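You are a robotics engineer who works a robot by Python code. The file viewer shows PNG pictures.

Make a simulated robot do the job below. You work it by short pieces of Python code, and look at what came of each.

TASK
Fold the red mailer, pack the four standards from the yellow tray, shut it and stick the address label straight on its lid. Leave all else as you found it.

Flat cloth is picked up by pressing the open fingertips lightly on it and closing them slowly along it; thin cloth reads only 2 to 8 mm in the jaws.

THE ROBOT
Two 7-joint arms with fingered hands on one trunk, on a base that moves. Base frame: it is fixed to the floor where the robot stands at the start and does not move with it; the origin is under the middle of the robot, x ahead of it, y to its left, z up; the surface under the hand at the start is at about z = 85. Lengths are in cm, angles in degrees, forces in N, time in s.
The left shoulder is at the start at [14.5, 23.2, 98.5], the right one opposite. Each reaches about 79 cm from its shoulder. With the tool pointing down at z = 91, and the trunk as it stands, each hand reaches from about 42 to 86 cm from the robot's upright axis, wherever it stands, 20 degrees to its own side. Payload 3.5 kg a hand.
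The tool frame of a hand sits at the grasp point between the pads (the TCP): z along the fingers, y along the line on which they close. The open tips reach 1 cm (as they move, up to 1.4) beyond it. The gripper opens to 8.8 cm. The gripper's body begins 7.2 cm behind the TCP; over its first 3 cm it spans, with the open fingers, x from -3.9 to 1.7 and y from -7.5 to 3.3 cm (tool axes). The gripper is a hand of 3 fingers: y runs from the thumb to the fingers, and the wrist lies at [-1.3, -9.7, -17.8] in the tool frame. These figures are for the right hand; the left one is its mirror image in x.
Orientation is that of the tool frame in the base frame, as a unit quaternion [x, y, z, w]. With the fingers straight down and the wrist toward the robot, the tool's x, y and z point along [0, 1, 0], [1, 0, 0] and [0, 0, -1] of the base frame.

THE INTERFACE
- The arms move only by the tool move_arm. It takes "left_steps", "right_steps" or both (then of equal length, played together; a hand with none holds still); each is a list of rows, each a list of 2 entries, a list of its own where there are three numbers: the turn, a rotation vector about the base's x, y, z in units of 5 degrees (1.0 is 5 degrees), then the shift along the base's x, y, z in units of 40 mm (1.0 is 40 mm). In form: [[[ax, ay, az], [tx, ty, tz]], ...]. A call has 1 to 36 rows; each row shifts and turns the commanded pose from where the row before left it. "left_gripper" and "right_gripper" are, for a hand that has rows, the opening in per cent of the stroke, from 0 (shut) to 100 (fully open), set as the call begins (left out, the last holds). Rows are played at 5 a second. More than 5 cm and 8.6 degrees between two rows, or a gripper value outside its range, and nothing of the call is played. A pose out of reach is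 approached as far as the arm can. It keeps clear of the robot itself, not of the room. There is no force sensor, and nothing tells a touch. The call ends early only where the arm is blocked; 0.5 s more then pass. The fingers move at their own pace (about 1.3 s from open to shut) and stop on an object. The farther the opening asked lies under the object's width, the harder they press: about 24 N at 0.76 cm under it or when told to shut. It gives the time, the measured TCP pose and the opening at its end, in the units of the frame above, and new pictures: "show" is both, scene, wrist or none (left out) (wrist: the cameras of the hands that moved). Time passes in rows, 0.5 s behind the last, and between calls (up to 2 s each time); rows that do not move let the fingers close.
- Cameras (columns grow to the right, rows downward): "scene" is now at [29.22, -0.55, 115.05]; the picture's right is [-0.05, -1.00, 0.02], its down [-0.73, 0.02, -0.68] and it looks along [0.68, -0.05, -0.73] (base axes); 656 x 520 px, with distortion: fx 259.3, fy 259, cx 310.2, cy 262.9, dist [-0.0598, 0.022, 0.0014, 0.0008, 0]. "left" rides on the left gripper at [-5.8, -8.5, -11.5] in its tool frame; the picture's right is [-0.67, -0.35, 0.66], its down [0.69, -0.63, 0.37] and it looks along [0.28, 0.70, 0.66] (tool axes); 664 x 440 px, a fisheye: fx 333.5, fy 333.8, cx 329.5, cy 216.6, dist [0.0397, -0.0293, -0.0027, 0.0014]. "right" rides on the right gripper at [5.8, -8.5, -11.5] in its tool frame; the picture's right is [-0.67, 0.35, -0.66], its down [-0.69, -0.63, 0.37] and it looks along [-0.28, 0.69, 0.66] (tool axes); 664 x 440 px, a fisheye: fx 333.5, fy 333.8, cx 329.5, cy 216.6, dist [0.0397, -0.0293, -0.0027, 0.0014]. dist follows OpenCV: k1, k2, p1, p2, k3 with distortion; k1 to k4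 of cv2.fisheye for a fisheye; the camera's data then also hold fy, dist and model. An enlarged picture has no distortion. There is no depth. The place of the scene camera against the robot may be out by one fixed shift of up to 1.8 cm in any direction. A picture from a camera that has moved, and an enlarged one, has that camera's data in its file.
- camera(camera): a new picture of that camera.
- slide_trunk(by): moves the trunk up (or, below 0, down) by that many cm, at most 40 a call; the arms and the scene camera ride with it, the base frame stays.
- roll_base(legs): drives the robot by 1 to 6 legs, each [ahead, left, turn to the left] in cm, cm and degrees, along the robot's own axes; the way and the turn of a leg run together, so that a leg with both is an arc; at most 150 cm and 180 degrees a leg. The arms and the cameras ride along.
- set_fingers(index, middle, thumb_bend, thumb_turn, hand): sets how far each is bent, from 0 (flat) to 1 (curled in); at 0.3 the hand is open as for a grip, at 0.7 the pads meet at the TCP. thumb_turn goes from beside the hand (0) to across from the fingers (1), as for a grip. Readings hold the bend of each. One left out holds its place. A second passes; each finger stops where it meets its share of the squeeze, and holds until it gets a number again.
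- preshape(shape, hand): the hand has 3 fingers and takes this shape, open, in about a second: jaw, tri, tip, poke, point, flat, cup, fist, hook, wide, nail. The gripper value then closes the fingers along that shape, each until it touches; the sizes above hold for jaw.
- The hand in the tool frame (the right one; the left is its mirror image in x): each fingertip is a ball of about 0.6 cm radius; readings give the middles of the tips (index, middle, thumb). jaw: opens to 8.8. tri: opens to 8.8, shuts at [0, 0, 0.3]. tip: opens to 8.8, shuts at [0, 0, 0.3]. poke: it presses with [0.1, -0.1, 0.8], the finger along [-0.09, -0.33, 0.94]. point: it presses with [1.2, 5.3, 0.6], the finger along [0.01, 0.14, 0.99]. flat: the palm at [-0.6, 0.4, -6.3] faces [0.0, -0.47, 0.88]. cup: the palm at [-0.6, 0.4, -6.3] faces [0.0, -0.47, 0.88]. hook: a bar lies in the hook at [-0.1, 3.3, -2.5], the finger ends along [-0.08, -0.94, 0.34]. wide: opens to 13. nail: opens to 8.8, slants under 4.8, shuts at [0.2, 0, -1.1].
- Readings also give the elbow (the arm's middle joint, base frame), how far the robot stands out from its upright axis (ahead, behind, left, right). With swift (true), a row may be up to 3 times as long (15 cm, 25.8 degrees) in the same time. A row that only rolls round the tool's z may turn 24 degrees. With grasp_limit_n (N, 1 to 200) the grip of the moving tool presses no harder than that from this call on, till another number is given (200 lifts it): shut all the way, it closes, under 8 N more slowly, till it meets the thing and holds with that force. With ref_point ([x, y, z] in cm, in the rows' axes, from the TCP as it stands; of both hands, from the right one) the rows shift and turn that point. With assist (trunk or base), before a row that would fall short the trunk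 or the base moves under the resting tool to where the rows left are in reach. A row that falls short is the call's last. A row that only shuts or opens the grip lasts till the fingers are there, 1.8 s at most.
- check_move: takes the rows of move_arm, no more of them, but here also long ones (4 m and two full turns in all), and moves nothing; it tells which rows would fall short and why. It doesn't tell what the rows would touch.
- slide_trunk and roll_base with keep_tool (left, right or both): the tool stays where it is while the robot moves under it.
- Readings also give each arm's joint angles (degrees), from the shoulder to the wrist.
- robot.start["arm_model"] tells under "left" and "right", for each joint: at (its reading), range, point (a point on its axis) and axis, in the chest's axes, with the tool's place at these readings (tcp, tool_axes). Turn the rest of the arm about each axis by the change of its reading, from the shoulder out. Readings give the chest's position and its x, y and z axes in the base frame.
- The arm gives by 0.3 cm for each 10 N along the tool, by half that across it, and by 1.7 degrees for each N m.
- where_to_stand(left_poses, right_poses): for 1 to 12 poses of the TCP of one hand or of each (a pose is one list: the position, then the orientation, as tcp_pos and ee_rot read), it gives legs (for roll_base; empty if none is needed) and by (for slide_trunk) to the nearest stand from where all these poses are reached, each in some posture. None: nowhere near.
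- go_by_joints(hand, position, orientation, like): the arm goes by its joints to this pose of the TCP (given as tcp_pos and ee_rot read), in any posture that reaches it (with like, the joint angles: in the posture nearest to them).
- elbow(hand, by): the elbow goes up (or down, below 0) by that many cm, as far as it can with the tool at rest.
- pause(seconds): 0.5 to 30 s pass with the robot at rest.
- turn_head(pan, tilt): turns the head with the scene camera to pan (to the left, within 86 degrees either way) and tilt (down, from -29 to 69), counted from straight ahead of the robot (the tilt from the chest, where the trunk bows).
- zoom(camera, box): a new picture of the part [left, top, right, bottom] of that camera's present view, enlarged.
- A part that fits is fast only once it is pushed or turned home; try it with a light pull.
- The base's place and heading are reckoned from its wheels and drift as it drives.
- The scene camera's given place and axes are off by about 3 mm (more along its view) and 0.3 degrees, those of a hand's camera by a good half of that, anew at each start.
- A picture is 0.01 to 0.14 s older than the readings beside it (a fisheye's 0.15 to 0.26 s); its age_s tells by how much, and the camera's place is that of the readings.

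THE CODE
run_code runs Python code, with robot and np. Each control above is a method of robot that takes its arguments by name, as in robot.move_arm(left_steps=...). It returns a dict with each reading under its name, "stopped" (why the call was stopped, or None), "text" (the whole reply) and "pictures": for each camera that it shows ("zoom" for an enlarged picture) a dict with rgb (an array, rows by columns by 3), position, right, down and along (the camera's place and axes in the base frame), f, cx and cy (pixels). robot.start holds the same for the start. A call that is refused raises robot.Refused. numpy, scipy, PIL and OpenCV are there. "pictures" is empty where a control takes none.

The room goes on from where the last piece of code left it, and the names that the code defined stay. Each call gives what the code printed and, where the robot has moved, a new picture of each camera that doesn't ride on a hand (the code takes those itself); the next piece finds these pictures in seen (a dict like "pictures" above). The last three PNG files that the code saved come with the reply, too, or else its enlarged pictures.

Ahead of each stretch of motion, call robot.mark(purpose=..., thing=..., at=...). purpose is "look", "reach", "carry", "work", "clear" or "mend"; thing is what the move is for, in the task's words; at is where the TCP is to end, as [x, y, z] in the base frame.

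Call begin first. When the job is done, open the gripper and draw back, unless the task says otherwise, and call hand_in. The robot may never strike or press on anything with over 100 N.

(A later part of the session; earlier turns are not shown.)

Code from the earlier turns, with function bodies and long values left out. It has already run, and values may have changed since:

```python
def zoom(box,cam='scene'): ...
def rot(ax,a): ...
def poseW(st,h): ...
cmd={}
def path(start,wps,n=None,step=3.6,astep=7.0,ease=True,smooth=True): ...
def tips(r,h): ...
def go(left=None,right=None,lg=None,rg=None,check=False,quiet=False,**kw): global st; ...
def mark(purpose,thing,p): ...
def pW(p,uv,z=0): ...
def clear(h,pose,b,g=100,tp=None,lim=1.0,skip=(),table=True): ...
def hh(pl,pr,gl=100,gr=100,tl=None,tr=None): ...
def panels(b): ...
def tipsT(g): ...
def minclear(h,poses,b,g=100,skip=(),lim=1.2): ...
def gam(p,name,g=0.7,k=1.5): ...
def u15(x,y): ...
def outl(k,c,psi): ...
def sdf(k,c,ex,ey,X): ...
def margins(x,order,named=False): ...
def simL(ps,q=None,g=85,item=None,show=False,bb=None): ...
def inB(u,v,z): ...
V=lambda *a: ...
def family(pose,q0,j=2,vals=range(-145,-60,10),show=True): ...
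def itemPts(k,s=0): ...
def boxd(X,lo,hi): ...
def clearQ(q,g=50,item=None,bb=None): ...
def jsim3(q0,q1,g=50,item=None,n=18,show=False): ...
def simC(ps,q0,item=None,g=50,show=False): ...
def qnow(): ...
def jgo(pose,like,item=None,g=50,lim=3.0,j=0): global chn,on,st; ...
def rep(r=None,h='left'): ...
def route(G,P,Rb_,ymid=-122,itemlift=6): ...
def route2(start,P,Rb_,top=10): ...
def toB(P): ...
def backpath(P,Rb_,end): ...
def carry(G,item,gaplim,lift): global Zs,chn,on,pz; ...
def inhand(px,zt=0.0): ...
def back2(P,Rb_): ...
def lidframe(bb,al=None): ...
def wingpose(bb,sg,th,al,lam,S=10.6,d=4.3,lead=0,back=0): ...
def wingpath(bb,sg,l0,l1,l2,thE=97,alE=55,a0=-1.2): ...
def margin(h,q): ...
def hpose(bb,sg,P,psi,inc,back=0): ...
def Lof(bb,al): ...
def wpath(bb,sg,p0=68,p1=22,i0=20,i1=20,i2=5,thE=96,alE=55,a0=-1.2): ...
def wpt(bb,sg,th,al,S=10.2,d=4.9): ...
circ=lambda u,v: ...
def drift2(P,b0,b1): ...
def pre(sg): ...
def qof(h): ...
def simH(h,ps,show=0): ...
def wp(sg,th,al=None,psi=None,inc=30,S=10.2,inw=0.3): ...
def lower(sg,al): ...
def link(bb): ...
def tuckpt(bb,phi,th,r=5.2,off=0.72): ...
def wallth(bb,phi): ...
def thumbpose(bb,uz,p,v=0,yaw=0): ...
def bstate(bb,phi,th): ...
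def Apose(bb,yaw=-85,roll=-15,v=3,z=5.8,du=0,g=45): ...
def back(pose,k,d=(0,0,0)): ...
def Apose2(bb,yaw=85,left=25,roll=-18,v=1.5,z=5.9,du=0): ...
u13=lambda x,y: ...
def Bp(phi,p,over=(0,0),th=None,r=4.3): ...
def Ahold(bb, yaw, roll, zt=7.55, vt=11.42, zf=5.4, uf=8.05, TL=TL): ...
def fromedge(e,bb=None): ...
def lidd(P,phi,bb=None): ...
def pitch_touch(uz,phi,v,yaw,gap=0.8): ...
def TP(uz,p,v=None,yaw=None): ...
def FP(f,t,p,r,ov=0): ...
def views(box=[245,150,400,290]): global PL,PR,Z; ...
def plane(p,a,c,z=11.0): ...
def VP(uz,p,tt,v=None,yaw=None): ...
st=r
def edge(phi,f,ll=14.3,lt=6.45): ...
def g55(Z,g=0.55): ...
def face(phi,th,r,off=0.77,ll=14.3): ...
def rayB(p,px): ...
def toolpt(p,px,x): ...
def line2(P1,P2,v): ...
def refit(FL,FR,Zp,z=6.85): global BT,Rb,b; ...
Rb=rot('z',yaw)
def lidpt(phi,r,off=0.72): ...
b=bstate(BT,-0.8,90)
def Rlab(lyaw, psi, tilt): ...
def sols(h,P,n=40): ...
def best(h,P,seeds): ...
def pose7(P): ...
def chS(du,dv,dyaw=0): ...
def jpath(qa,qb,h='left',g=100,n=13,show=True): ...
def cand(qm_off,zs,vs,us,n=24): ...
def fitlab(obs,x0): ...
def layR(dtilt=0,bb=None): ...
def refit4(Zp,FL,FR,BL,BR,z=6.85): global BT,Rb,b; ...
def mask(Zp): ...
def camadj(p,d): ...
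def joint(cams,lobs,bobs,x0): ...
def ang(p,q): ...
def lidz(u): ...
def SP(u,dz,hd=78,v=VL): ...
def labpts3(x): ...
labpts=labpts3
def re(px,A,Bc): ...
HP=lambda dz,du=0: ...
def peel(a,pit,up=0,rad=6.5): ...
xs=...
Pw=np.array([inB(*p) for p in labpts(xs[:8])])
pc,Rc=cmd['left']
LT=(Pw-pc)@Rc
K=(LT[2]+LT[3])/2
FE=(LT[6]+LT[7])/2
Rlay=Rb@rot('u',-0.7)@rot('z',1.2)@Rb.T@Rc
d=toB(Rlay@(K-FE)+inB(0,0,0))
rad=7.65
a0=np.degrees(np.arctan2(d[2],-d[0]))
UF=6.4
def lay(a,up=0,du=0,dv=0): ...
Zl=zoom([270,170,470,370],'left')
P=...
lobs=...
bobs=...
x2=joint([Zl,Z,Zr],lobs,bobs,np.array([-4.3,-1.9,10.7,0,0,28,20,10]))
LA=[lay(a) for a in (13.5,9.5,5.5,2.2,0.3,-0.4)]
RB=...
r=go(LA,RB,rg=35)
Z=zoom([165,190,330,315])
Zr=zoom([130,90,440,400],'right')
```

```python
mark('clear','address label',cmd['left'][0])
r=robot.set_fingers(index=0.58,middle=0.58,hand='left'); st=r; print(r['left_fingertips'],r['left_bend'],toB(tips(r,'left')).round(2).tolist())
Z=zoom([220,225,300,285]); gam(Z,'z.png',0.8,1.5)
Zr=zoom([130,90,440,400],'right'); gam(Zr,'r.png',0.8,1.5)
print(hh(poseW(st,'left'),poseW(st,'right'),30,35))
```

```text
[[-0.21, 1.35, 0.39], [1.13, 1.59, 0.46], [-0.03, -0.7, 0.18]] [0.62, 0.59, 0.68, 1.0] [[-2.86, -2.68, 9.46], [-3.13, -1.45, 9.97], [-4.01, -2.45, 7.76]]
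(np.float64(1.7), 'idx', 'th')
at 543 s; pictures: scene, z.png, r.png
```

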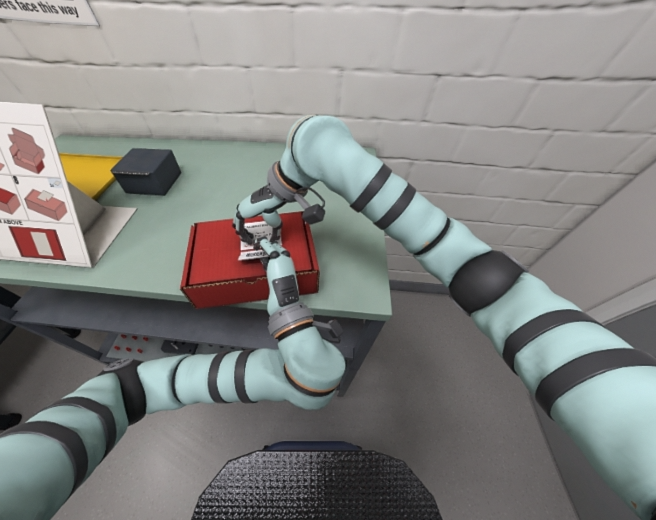

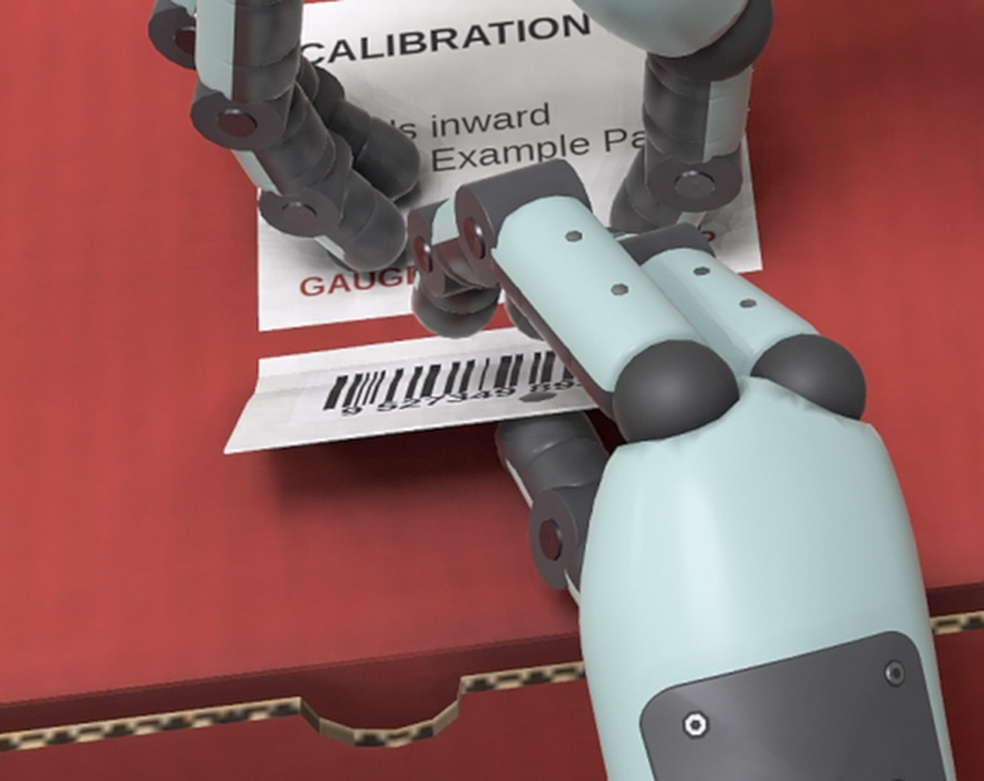

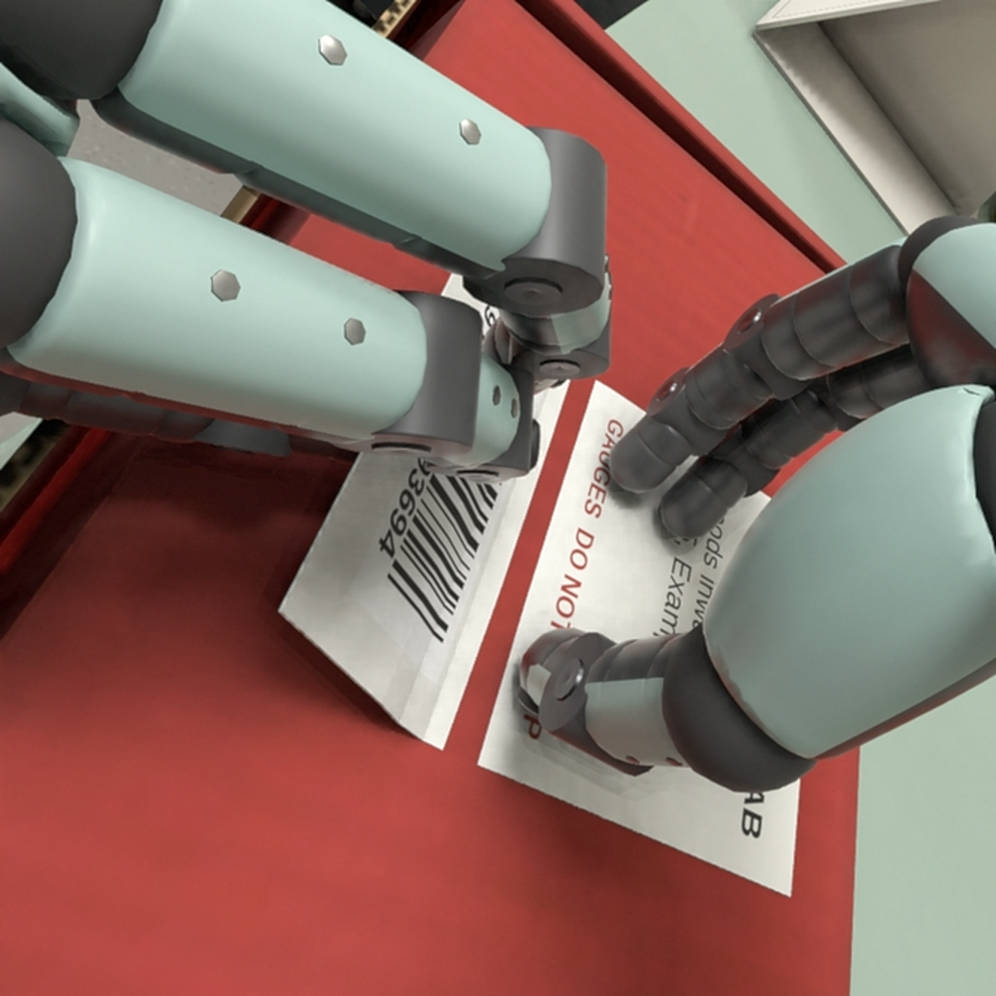

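```python
p0,R0=cmd['left']
LA=[(p0+Rb@V(-du,0,dz),R0) for du,dz in ((0.25,-0.08),(0.7,-0.12),(1.1,-0.12))]
mark('clear','address label',LA[-1][0])
r=go(LA); print(r['left_fingertips'],r['left_bend'],toB(tips(r,'left')).round(2).tolist())
Z=zoom([220,225,300,285]); gam(Z,'z.png',0.8,1.5)
Zr=zoom([130,90,440,400],'right'); gam(Zr,'r.png',0.8,1.5)
```

```text
left tcp [-11.71  -3.42   8.32] err [ 0.02  0.09 -0.01] aerr [0. 0. 0.] gap 1.16 bend [0.58, 0.58, 0.68, 1.0] elbow [-34.  14.   1.] q [  44.   19.  -68.  118.  -17. -142.  108.]
    tips [[-10.47, -3.24, 9.79], [-11.1, -2.14, 9.89], [-11.82, -3.4, 7.51]]
right tcp [-6.47 -1.5   7.7 ] err [-0.22 -0.16  0.43] aerr [-0.   0.1 -0. ] gap 3.17 bend [0.56, 0.56, 0.56, 1.0] elbow [-17. -35.  15.] q [ 76.  16. -38.  79. 101. -95.   6.]
    tips [[-7.14, 0.62, 7.41], [-5.62, 0.72, 7.47], [-6.58, -3.77, 7.35]]
t 544.4 chest [-53.27 -16.88  25.31]
[[-0.2, 1.88, 0.4], [1.05, 1.74, 0.59], [-0.12, -0.77, 0.25]] [0.58, 0.58, 0.68, 1.0] [[-3.67, -2.59, 9.79], [-3.99, -1.36, 9.89], [-5.02, -2.38, 7.51]]
at 544 s; pictures: scene, z.png, r.png
```

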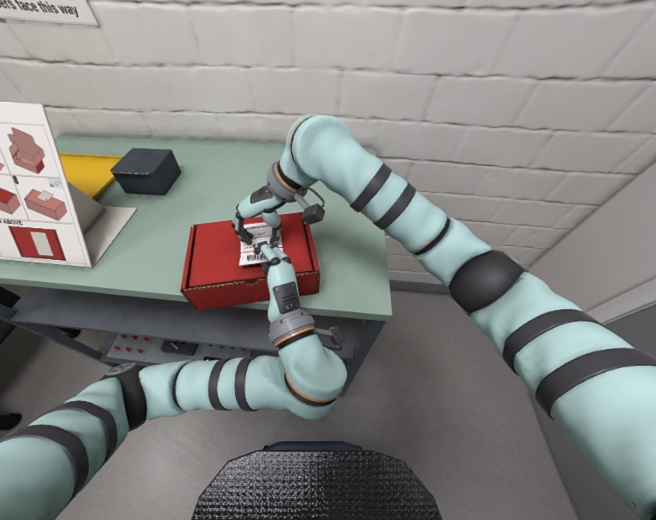

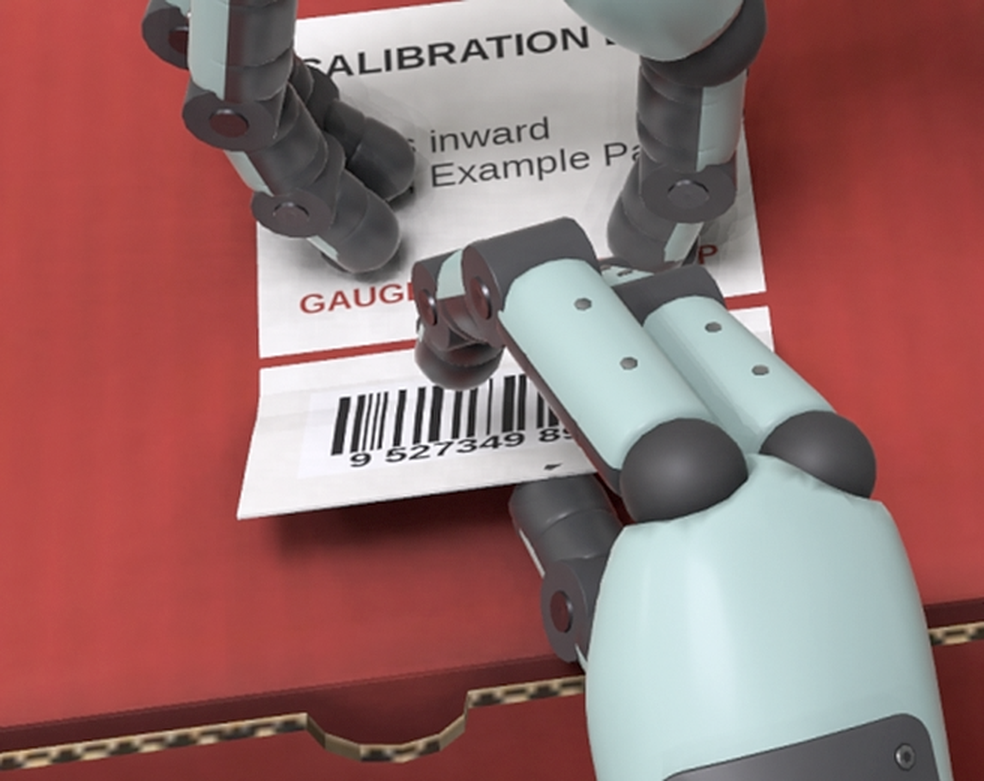

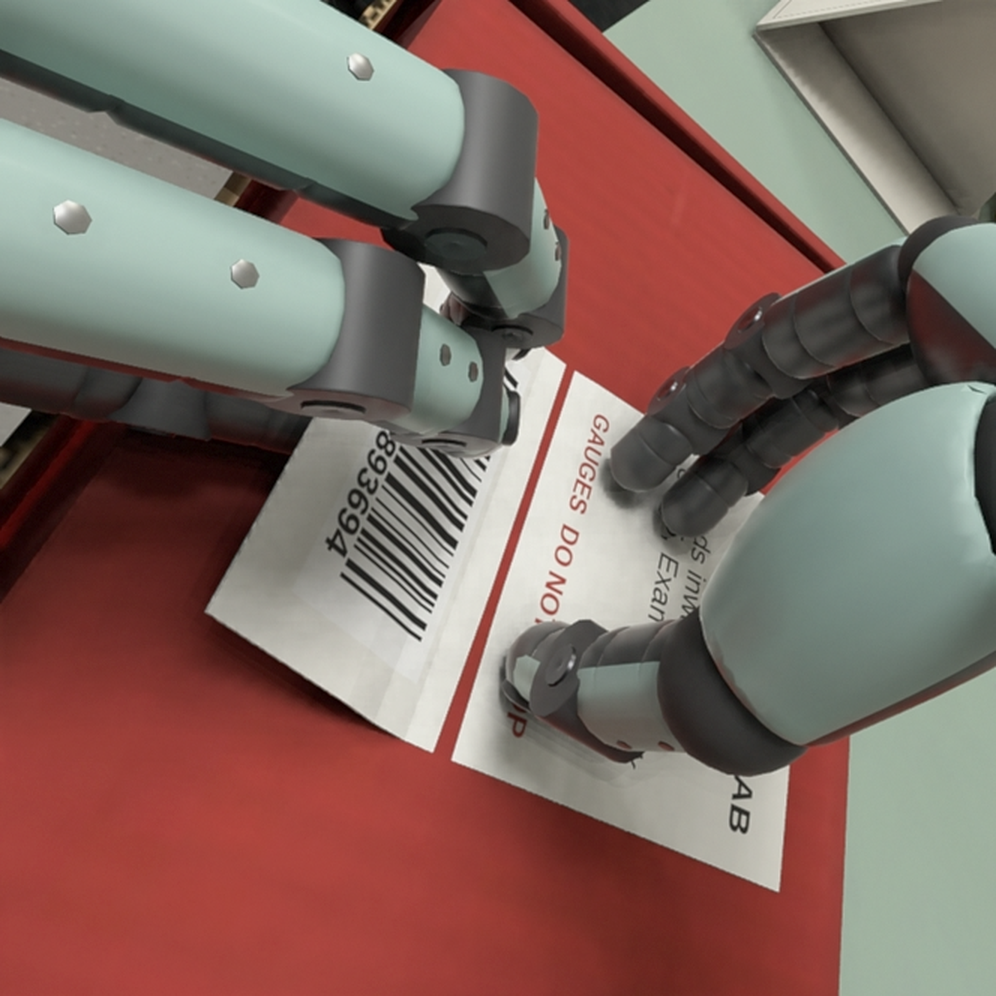

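```python
p0,R0=cmd['left']; q0,S0=cmd['right']
LA=[(p0,R0)]+[(p0+Rb@V(-du,0,0),R0) for du in (0.15,0.45,0.8,1.1,1.3)]
RB=[(q0+Rb@V(0.05,0,-0.18),S0),(q0+Rb@V(0.12,0,-0.3),S0)]
mark('clear','address label',LA[-1][0])
r=go(LA,RB); print(r['left_fingertips'],r['left_bend'],toB(tips(r,'left')).round(2).tolist(),toB(tips(r,'right')).round(2).tolist())
Z=zoom([220,225,300,285]); gam(Z,'z.png',0.8,1.5)
Zr=zoom([130,90,440,400],'right'); gam(Zr,'r.png',0.8,1.5)
```

```text
left tcp [-13.04  -4.     8.3 ] err [-0.06 -0.14 -0.03] aerr [ 0.  -0.1  0.1] gap 1.22 bend [0.57, 0.57, 0.68, 1.0] elbow [-35.  14.   0.] q [  43.   18.  -69.  119.  -18. -143.  107.]
    tips [[-11.6, -4.1, 9.8], [-12.45, -2.81, 10.19], [-13.23, -3.87, 7.58]]
right tcp [-6.51 -1.52  7.69] err [-0.38 -0.22  0.72] aerr [-0.2  0.1 -0. ] gap 3.08 bend [0.56, 0.56, 0.57, 1.0] elbow [-17. -35.  15.] q [ 76.  15. -38.  79. 101. -95.   5.]
    tips [[-7.19, 0.6, 7.39], [-5.7, 0.63, 7.42], [-6.49, -3.78, 7.35]]
t 546.1 chest [-53.41 -17.02  25.28]
[[-0.53, 1.98, 0.37], [1.07, 2.01, 0.4], [0.04, -0.72, 0.23]] [0.57, 0.57, 0.68, 1.0] [[-4.99, -3.12, 9.8], [-5.47, -1.65, 10.19], [-6.5, -2.46, 7.58]] [[0.52, 0.23, 7.39], [1.96, -0.14, 7.42], [0.01, -4.18, 7.35]]
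at 546 s; pictures: scene, z.png, r.png
```

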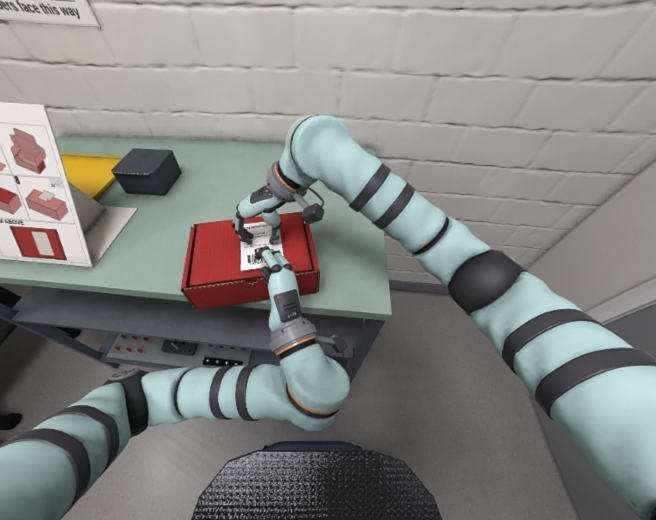

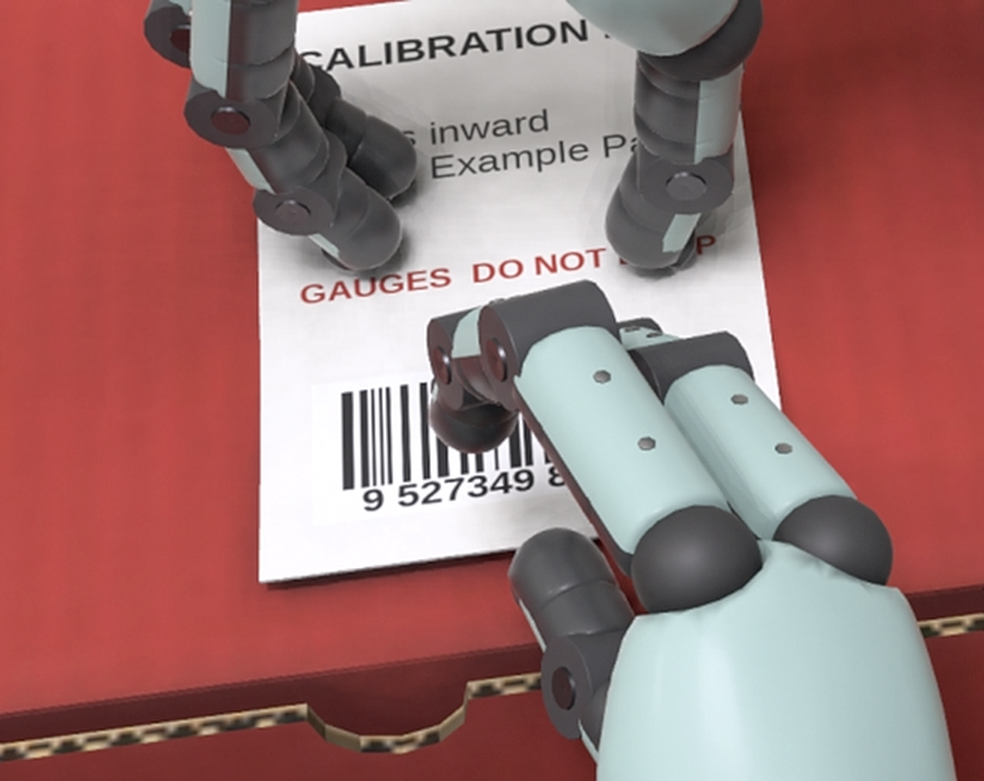

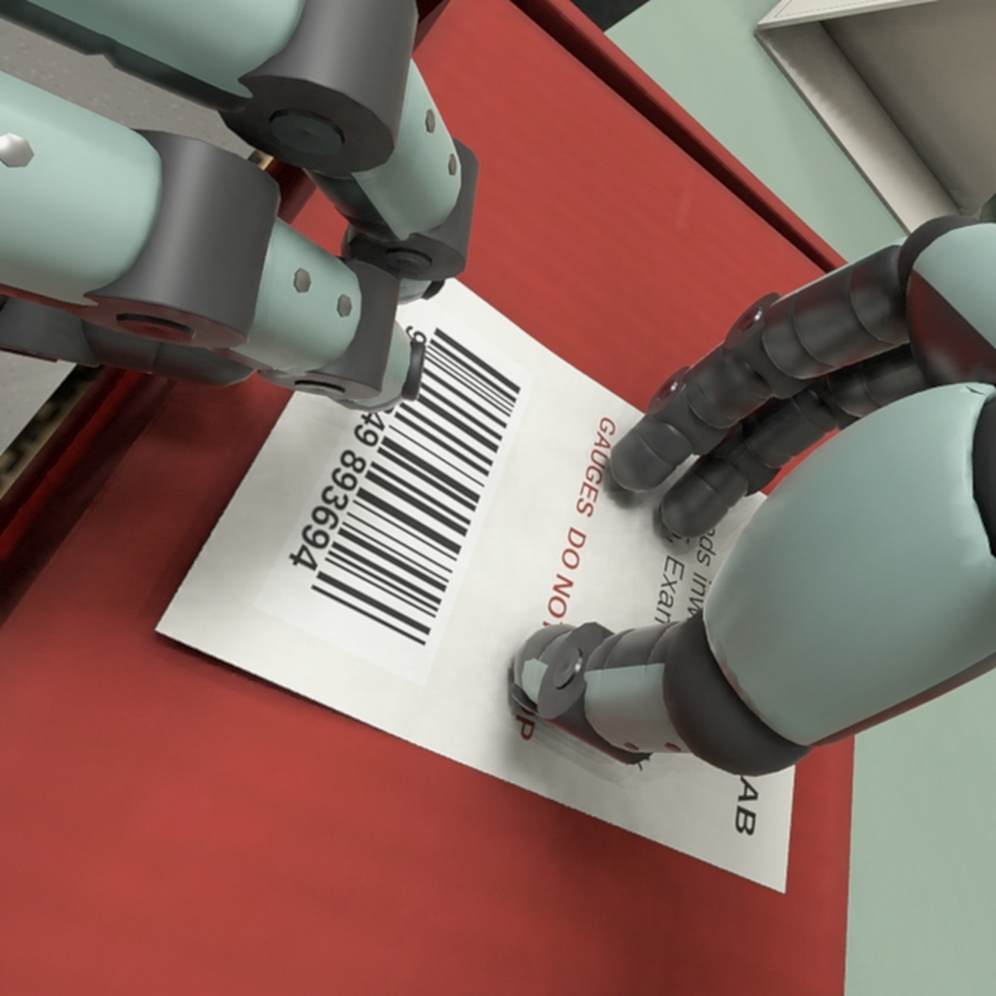

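```python
Z=zoom([165,190,330,315]); gam(Z,'z.png',0.8,1.5)
```

```text
at 546 s; pictures: z.png
```

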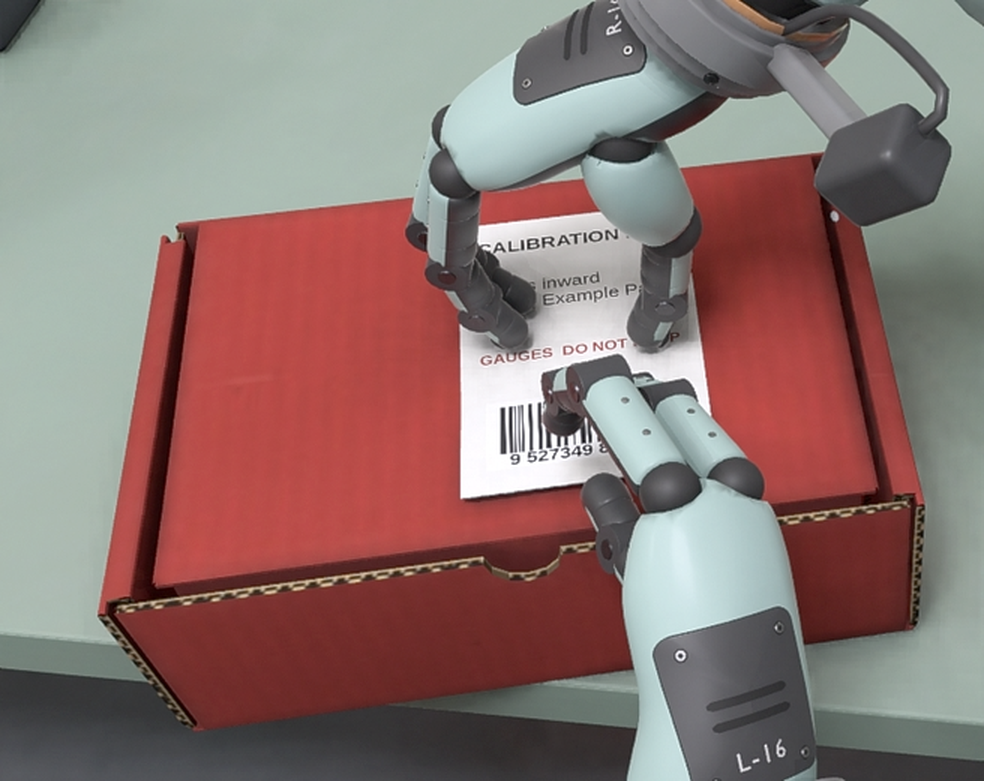

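```python
refit((99,615),(924,506),Z)
bb=dict(b,z=-0.35,B=86.5)
P=panels(dict(b,z=-0.35)); print({k:toB(P[k]).round(1).tolist() for k in ('F','B')})
p0,R0=cmd['left']; print(toB(p0).round(2),(Rb.T@R0).round(2))
for yaw,pit in ((0,0),(-10,0),(-15,-8),(-20,-10)):
    RA=Rb@rot('z',yaw)@rot('v',pit)@Rb.T@R0
    for u in (-8.6,-9.0):
        Pp_=(inB(u,2.8,4.6),RA); print(yaw,pit,u,clear('left',Pp_,dict(b,z=-0.35),0,lim=0.9))
    LA=path(cmd['left'],[(p0+Rb@V(-1.2,0.2,0.7),R0),(inB(-10.2,0.8,8.3),RA),(inB(-10.2,2.6,5.2),RA),(inB(-9.0,2.8,4.6),RA)],n=12); simH('left',LA)
    simH('left',LA+path(LA[-1],[(LA[-1][0]+Rb@V(5.5,0,0),RA)],n=6))
for v in (0,1.5):
    RB=path(cmd['right'],[SP(0.5,0.6),SP(-3.4,0.6),SP(-3.4,-0.45),SP(-3.0,1.0),SP(9.3,1.2,hd=82,v=v),SP(9.3,-1.6,hd=82,v=v)],n=20); simH('right',RB)
    print(toB(RB[-1][0]+tipsT(35)@RB[-1][1].T).round(2).tolist())
```

```text
shift [-0.34  0.  ] dyaw 0.35 width 23.35
{'F': [[-7.4, -11.2, -0.4], [-7.4, -11.2, 6.7], [-7.4, -1.0, 6.7], [-7.4, -0.8, 5.9], [-7.4, 0.0, 5.6], [-7.4, 0.8, 5.9], [-7.4, 1.1, 6.7], [-7.4, 11.2, 6.7], [-7.4, 11.2, -0.4]], 'B': [[7.4, -11.2, -0.4], [7.2, -11.2, 6.8], [7.2, 11.2, 6.8], [7.4, 11.2, -0.4]]}
[-5.93 -2.48  8.33] [[-0.31  0.45  0.84]
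 [ 0.92 -0.08  0.39]
 [ 0.24  0.89 -0.39]]
0 0 -8.6 {'idx/F': -0.03, 'idxtip/F': -0.12, 'mid/F': 0.37, 'midtip/F': 0.27, 'thtip/F': 0.68, 'idx/L': 0.33, 'mid/L': 0.69, 'idx/T': 0.1, 'idxtip/T': 0.02, 'mid/T': 0.51, 'midtip/T': 0.4, 'thtip/T': 0.81}
0 0 -9.0 {'idx/F': 0.37, 'idxtip/F': 0.28, 'mid/F': 0.77, 'midtip/F': 0.67, 'idx/L': 0.72, 'idx/T': 0.5, 'idxtip/T': 0.42, 'midtip/T': 0.8}
left 12 err 0.0 margin 15 dq 2.0 card 26.3 end [  34.   27.  -73.  126.  -23. -144.  113.]
left 18 err 0.0 margin 15 dq 2.0 card 24.5 end [  39.   30.  -68.  120.  -18. -137.  114.]
-10 0 -8.6 {'idx/F': 0.07, 'idxtip/F': -0.04, 'mid/F': 0.24, 'midtip/F': 0.11, 'thtip/F': 0.66, 'idx/L': 0.49, 'mid/L': 0.58, 'idx/T': 0.21, 'idxtip/T': 0.09, 'mid/T': 0.37, 'midtip/T': 0.24, 'thtip/T': 0.79}
-10 0 -9.0 {'idx/F': 0.47, 'idxtip/F': 0.36, 'mid/F': 0.64, 'midtip/F': 0.51, 'idx/L': 0.87, 'idx/T': 0.61, 'idxtip/T': 0.49, 'mid/T': 0.77, 'midtip/T': 0.64}
left 12 err 0.0 margin 9 dq 3.0 card 24.6 end [  37.   35.  -78.  131.  -23. -137.  115.]
left 18 err 0.0 margin 9 dq 3.0 card 22.5 end [  42.   38.  -74.  126.  -18. -130.  116.]
-15 -8 -8.6 {'idx/F': 0.24, 'idxtip/F': 0.05, 'mid/F': 0.33, 'midtip/F': 0.13, 'thtip/F': 0.55, 'idx/L': 0.77, 'mid/L': 0.74, 'idx/T': 0.37, 'idxtip/T': 0.19, 'mid/T': 0.46, 'midtip/T': 0.26, 'thtip/T': 0.68}
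-15 -8 -9.0 {'idx/F': 0.64, 'idxtip/F': 0.45, 'mid/F': 0.73, 'midtip/F': 0.53, 'idx/T': 0.77, 'idxtip/T': 0.59, 'mid/T': 0.86, 'midtip/T': 0.66}
left 12 err 0.0 margin 11 dq 3.0 card 23.0 end [  40.   39.  -84.  128.  -30. -135.  122.]
left 18 err 0.0 margin 11 dq 3.0 card 21.8 end [  45.   42.  -80.  123.  -25. -128.  125.]
-20 -10 -8.6 {'idx/F': 0.33, 'idxtip/F': 0.12, 'mid/F': 0.3, 'midtip/F': 0.08, 'thtip/F': 0.52, 'idx/L': 0.86, 'mid/L': 0.73, 'idx/T': 0.46, 'idxtip/T': 0.25, 'mid/T': 0.44, 'midtip/T': 0.21, 'thtip/T': 0.64}
-20 -10 -9.0 {'idx/F': 0.73, 'idxtip/F': 0.52, 'mid/F': 0.7, 'midtip/F': 0.48, 'idx/T': 0.86, 'idxtip/T': 0.65, 'mid/T': 0.84, 'midtip/T': 0.61}
left 12 err 0.0 margin 10 dq 3.0 card 22.2 end [  42.   43.  -88.  129.  -33. -132.  126.]
left 18 err 0.0 margin 10 dq 3.0 card 21.5 end [  47.   45.  -84.  123.  -28. -126.  129.]
right 20 err 0.0 margin 24 dq 8.0 card 28.2 end [ 92.   1. -33.  30. 103. -90. -28.]
[[9.0, 2.2, 5.97], [10.42, 2.05, 5.92], [8.89, -2.19, 5.96]]
right 20 err 0.01 margin 21 dq 9.0 card 26.8 end [ 95.  -2. -32.  24. 103. -88. -31.]
[[9.0, 3.7, 5.97], [10.42, 3.55, 5.92], [8.89, -0.69, 5.96]]
at 546 s; pictures: none, as the robot has not moved
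```

```python
p0,R0=cmd['left']
RA=Rb@rot('z',-4)@Rb.T@R0
LA=path(cmd['left'],[(p0+Rb@V(-1.2,0.1,0.6),R0),(inB(-10.0,0.3,8.6),RA),(inB(-10.2,2.5,5.4),RA),(inB(-9.1,2.8,4.6),RA)],n=13)
q0,S0=cmd['right']
RB=[cmd['right']]*3+[(q0+V(0,0,0.7),S0),SP(1.0,0.7),SP(-0.6,1.3),SP(-2.3,1.3),SP(-3.2,0.7),SP(-3.3,0.1),SP(-3.3,-0.3),SP(-3.3,-0.5),SP(-3.3,-0.5),SP(-3.3,-0.5),SP(-3.3,0.3)]
RB+=path(RB[-1],[SP(-1.5,1.3),SP(7.5,1.4,hd=82,v=0.6),SP(9.6,0.6,hd=82,v=1.0),SP(9.7,-1.5,hd=82,v=1.0)],n=11)
print([hh(LA[min(i,12)],RB[i],0,35) for i in (3,5,7,9,12)]); simH('left',LA); simH('right',RB)
print(minclear('left',LA[1:],dict(b,z=-0.35),0,lim=0.7)); print(minclear('right',RB[15:],dict(b,z=-0.35,B=85.8,L=95),35,lim=0.7))
go(LA,RB,check=True)
```

```text
[(np.float64(7.3), 'idx', 'cam'), (np.float64(7.3), 'idxtip', 'idxtip'), (np.float64(5.0), 'idxtip', 'idxtip'), (np.float64(5.2), 'idxtip', 'idxtip'), (np.float64(4.4), 'idx', 'idxtip')]
left 13 err 0.0 margin 13 dq 2.0 card 26.1 end [  35.   30.  -75.  128.  -23. -141.  113.]
right 25 err 0.01 margin 18 dq 16.0 card 27.2 end [ 97.  -2. -32.  20. 104. -87. -34.]
{'idx/F': (0.51, 11), 'idxtip/F': (0.41, 11), 'idx/T': (0.64, 11), 'idxtip/T': (0.54, 11)}
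{'th/B': (0.66, 9), 'th/L': (0.66, 9)}
25 rows: every row is in reach
left fingertips at the last pose, as now bent (base frame): [[34.9, 1.9, 91.7], [34.7, 3.4, 92.1], [33.5, 2.8, 89.5]]
right fingertips at the last pose, as now bent (base frame): [[52.0, 0.7, 91.7], [53.3, 0.4, 91.7], [51.3, -3.5, 91.6]]
at 546 s; pictures: scene
```

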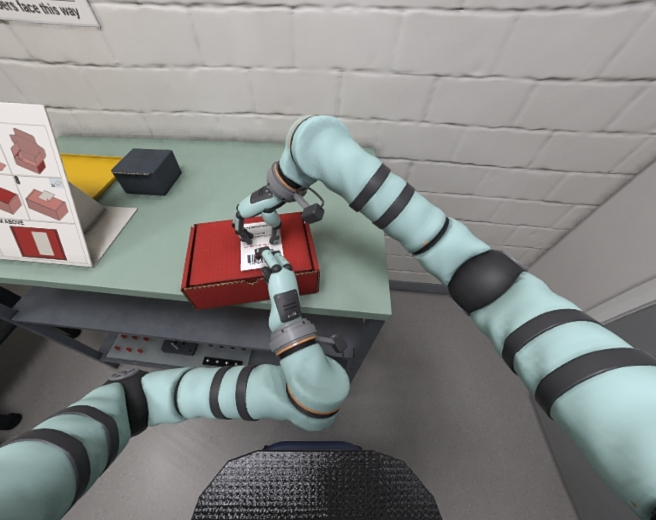

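```python
LA=path(cmd['left'],[(p0+Rb@V(-1.2,0.1,0.6),R0),(inB(-10.0,0.0,8.6),RA),(inB(-10.2,2.1,5.4),RA),(inB(-9.2,2.4,4.6),RA)],n=13)
RB=RB[:14]; RB[3]=(q0+Rb@V(-0.25,0,0.75),S0); RB[4]=SP(0.8,0.7)
RB+=path(RB[-1],[SP(-1.5,1.3),SP(7.5,1.4,hd=82,v=-0.3),SP(9.5,0.6,hd=82,v=0),SP(9.6,-1.5,hd=82,v=0)],n=12)
simH('right',RB)
mark('work','address label',SP(-3.3,-0.5)[0])
r=go(LA,RB,lg=0); print(toB(tips(r,'left')).round(2).tolist(),toB(tips(r,'right')).round(2).tolist())
Z=zoom([165,190,330,315]); gam(Z,'z.png',0.8,1.5)
Zr=zoom([0,0,440,440],'right'); gam(Zr,'r.png',0.8,1.5)
```

```text
right 26 err 0.01 margin 23 dq 11.0 card 28.2 end [ 94.   0. -32.  27. 104. -89. -30.]
left tcp [-17.49   0.02   4.65] err [-0.03  0.08  0.05] aerr [-0.2  0.2 -0.1] gap 0.0 bend [0.7, 0.71, 0.7, 1.0] elbow [-40.  19.  -0.] q [  33.   28.  -74.  128.  -28. -137.  109.]
    tips [[-16.78, -0.28, 4.65], [-17.57, 0.97, 5.17], [-17.47, 0.19, 4.71]]
right tcp [1.16 2.69 6.31] err [-0.01 -0.08 -0.03] aerr [ 0.  -0.  -0.3] gap 3.06 bend [0.56, 0.56, 0.57, 1.0] elbow [-18. -26.  21.] q [ 92.   2. -32.  33. 102. -90. -27.]
    tips [[0.34, 4.76, 6.02], [1.83, 4.89, 6.06], [1.51, 0.45, 5.9]]
t 552.4 chest [-53.1  -16.81  25.34]
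[[-8.6, 2.0, 4.65], [-9.02, 3.42, 5.17], [-9.14, 2.64, 4.71]] [[9.24, 2.15, 6.02], [10.71, 1.87, 6.06], [9.18, -2.31, 5.9]]
at 552 s; pictures: scene, z.png, r.png
```

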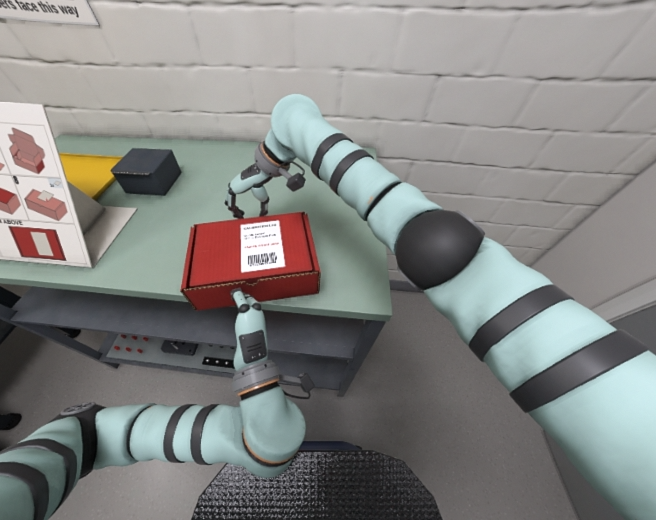

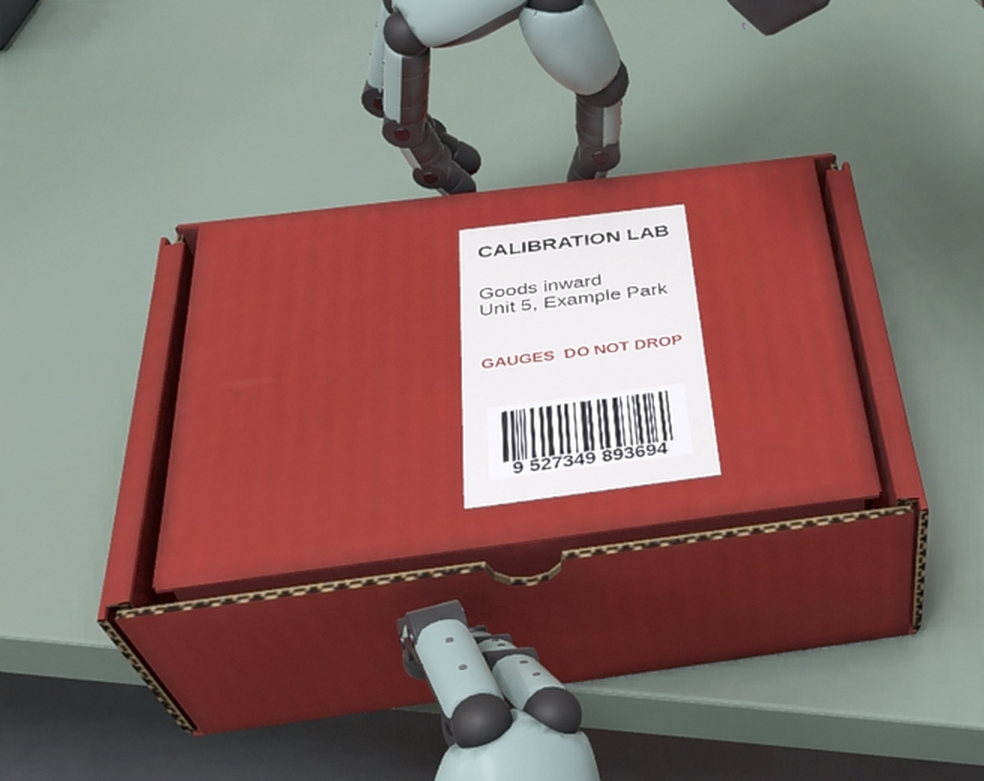

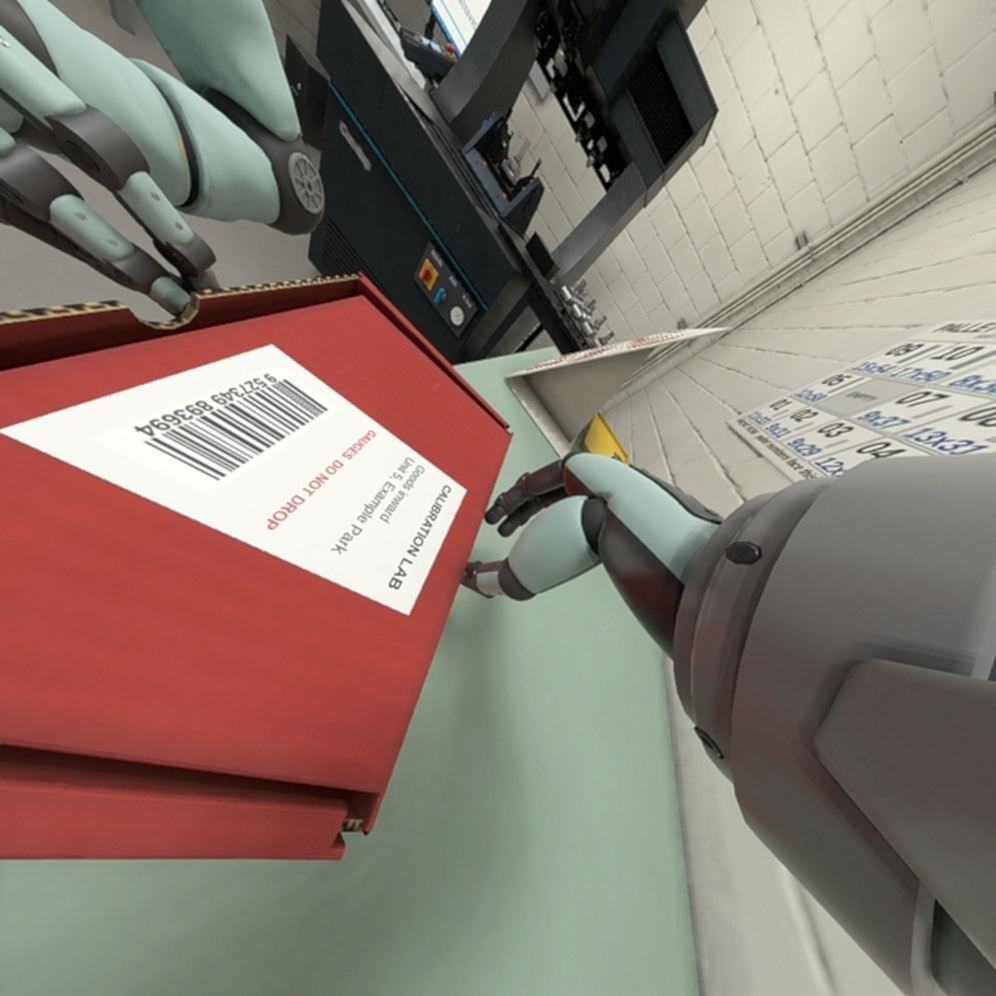

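```python
refit4(Z,(98,620),(927,510),(161,238),(848,164))
P={k:toB(pW(Z,u15(*px),z)) for k,px,z in [('FL',(459,230),6.87),('FR',(684,205),6.87),('NL',(464,509),6.68),('NR',(721,474),6.68)]}
print({k:v.round(2)[:2].tolist() for k,v in P.items()},ang(P['FR'],P['FL'])-90,ang(P['NR'],P['NL'])-90,ang(P['NL'],P['FL']),ang(P['NR'],P['FR']))
p0,R0=cmd['left']
LA=[(p0+Rb@V(du,0,0),R0) for du in (0.3,0.75,1.2,1.6,1.95,2.2)]
mark('work','red mailer',LA[-1][0])
r=go(LA); print(r['left_fingertips'],r['right_fingertips'],toB(tips(r,'left')).round(2).tolist(),toB(tips(r,'right')).round(2).tolist())
Z=zoom([165,190,330,315]); gam(Z,'z.png',0.8,1.5)
Zr=zoom([0,60,360,440],'right'); gam(Zr,'r.png',0.8,1.5)
```

```text
shift [0.06 0.03] yaw 15.9 16.08 size 23.37 15.08
{'FL': [6.34, 1.81], 'FR': [6.34, -5.81], 'NL': [-5.22, 1.69], 'NR': [-5.15, -5.89]} 0.030000000000001137 0.5499999999999972 0.6 0.42
left tcp [-15.68   0.37   4.65] err [-0.33 -0.17  0.05] aerr [-0.3  0.1 -0.2] gap 0.0 bend [0.71, 0.71, 0.7, 1.0] elbow [-39.  19.   0.] q [  35.   29.  -72.  126.  -25. -136.  110.]
    tips [[-15.22, 0.1, 4.38], [-15.75, 1.32, 5.17], [-15.64, 0.64, 4.46]]
right tcp [1.25 2.62 6.48] err [ 0.07 -0.15  0.14] aerr [ 0.1  0.  -0.2] gap 3.24 bend [0.56, 0.56, 0.55, 1.0] elbow [-18. -26.  22.] q [ 92.   2. -32.  33. 103. -90. -27.]
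    tips [[0.43, 4.68, 6.19], [1.91, 4.82, 6.23], [1.7, 0.46, 6.22]]
t 554.1 chest [-53.14 -16.83  25.3 ]
[[-0.52, -0.04, 0.3], [0.96, 0.45, 0.26], [0.16, -0.14, 0.25]] [[0.54, 2.15, 0.35], [-0.95, 2.09, 0.31], [-0.16, -2.2, 0.2]] [[-7.06, 1.91, 4.38], [-7.23, 3.23, 5.17], [-7.31, 2.55, 4.46]] [[9.25, 2.02, 6.19], [10.71, 1.74, 6.23], [9.31, -2.39, 6.22]]
at 554 s; pictures: scene, z.png, r.png
```

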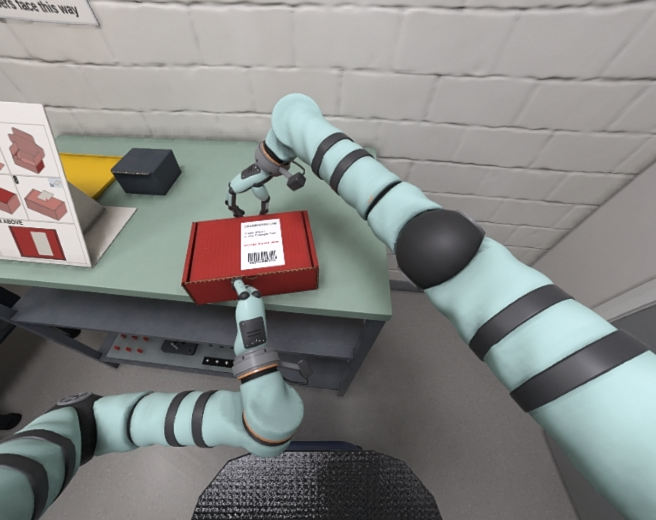

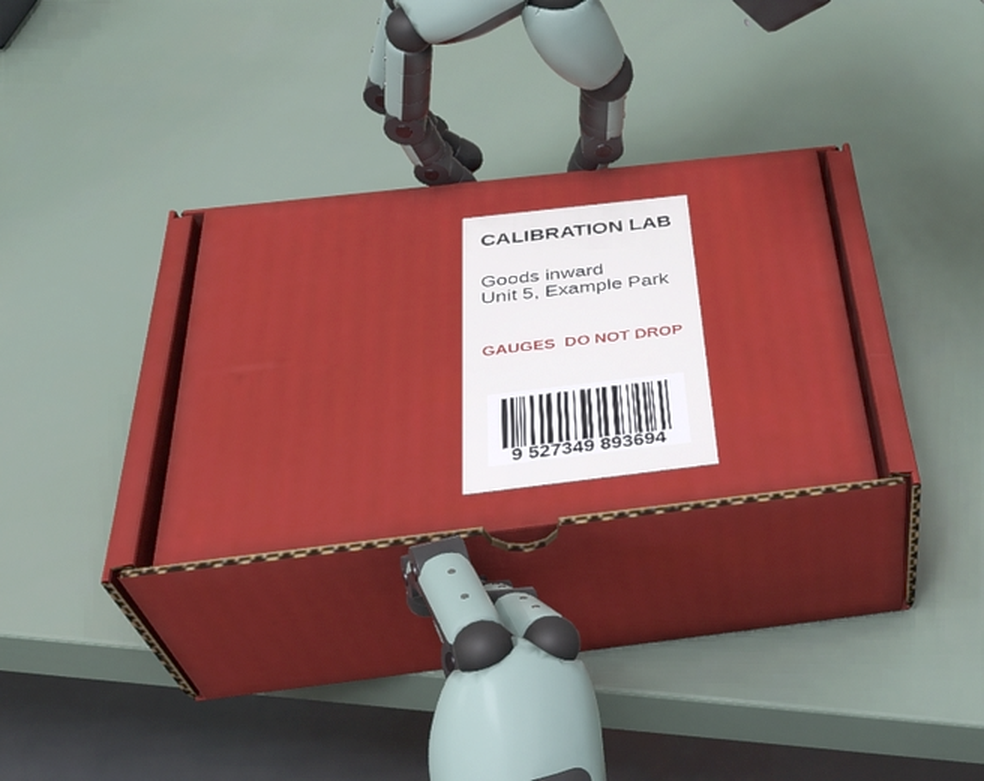

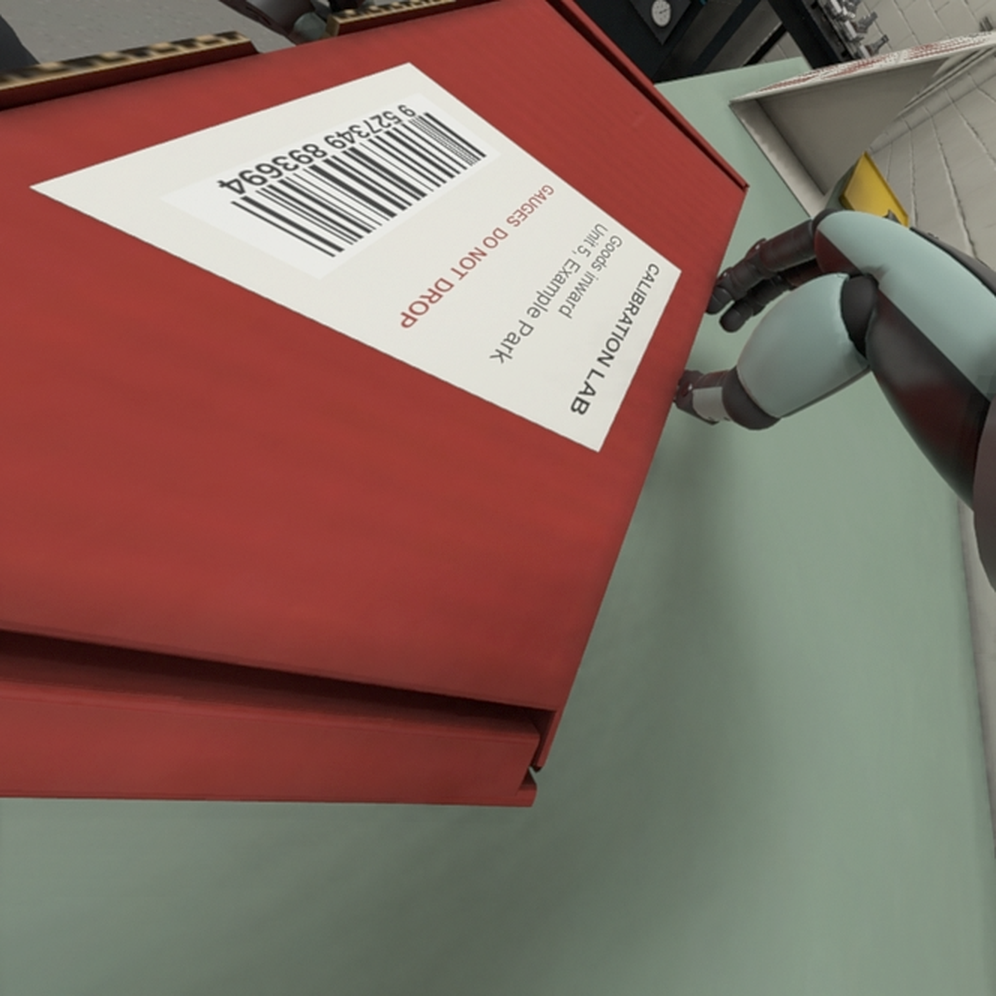

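```python
refit4(Z,(102,582),(921,485),(170,211),(848,144))
p0,R0=cmd['left']; q0,S0=cmd['right']
RB=path(cmd['right'],[(q0+Rb@V(0.45,-0.2,0.6),S0),(q0+Rb@V(0.3,-1.5,3.8),S0),(inB(5,-10,15),S0),(inB(1,-17,18),S0)],n=14)
dW=rot('z',12)@V(1,0,0)
LA=[cmd['left']]*4+path(cmd['left'],[(p0+dW*4.6,R0)],n=7)
LA+=path(LA[-1],[(LA[-1][0]+Rb@V(-3.0,0.8,1.0),R0)],n=3)
simH('left',LA); simH('right',RB); print(minclear('left',LA[4:11],dict(b,z=-0.35),0,lim=2.5,skip=[k for k in panels(b)]))
go(LA,RB,check=True)
mark('mend','red mailer',LA[10][0])
r=go(LA,RB,rg=100)
Z=zoom([165,175,335,305]); gam(Z,'z.png',0.8,1.5)
PR=robot.camera(camera='right')['pictures']['right']; gam(PR,'r.png',0.8,1.5)
```

```text
shift [ 1.05 -0.07] yaw 15.14 15.35 size 23.38 15.13
left 14 err 0.0 margin 18 dq 3.0 card 23.6 end [  37.   32.  -70.  126.  -22. -134.  109.]
right 14 err 0.0 margin 24 dq 6.0 card 28.5 end [  81.   35.  -29.   80.  129. -114.    3.]
{}
14 rows: every row is in reach
left fingertips at the last pose, as now bent (base frame): [[37.6, 1.9, 91.0], [37.6, 3.2, 91.7], [37.4, 2.6, 91.1]]
right fingertips at the last pose, as now bent (base frame): [[42.1, -16.2, 103.4], [43.5, -16.6, 103.4], [41.7, -20.6, 103.4]]
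left tcp [-13.92   1.39   5.67] err [ 0.03 -0.09  0.07] aerr [-0.2  0.2 -0. ] gap 0.0 bend [0.71, 0.71, 0.7, 1.0] elbow [-38.  20.   1.] q [  37.   31.  -69.  127.  -23. -134.  109.]
    tips [[-13.37, 1.1, 5.66], [-14.0, 2.35, 6.2], [-13.99, 1.6, 5.57]]
right tcp [ -1.6  -15.91  18.09] err [-0.14 -0.19  0.09] aerr [ 0.1  0.  -0.2] gap 8.11 bend [0.32, 0.3, 0.36, 0.97] elbow [-15. -44.  21.] q [  80.   34.  -28.   81.  129. -115.    4.]
    tips [[-2.65, -11.35, 17.9], [-1.38, -10.93, 17.81], [-0.96, -20.84, 17.84]]
t 557.5 chest [-53.09 -17.05  25.38]
at 559 s; pictures: scene, z.png, r.png
```

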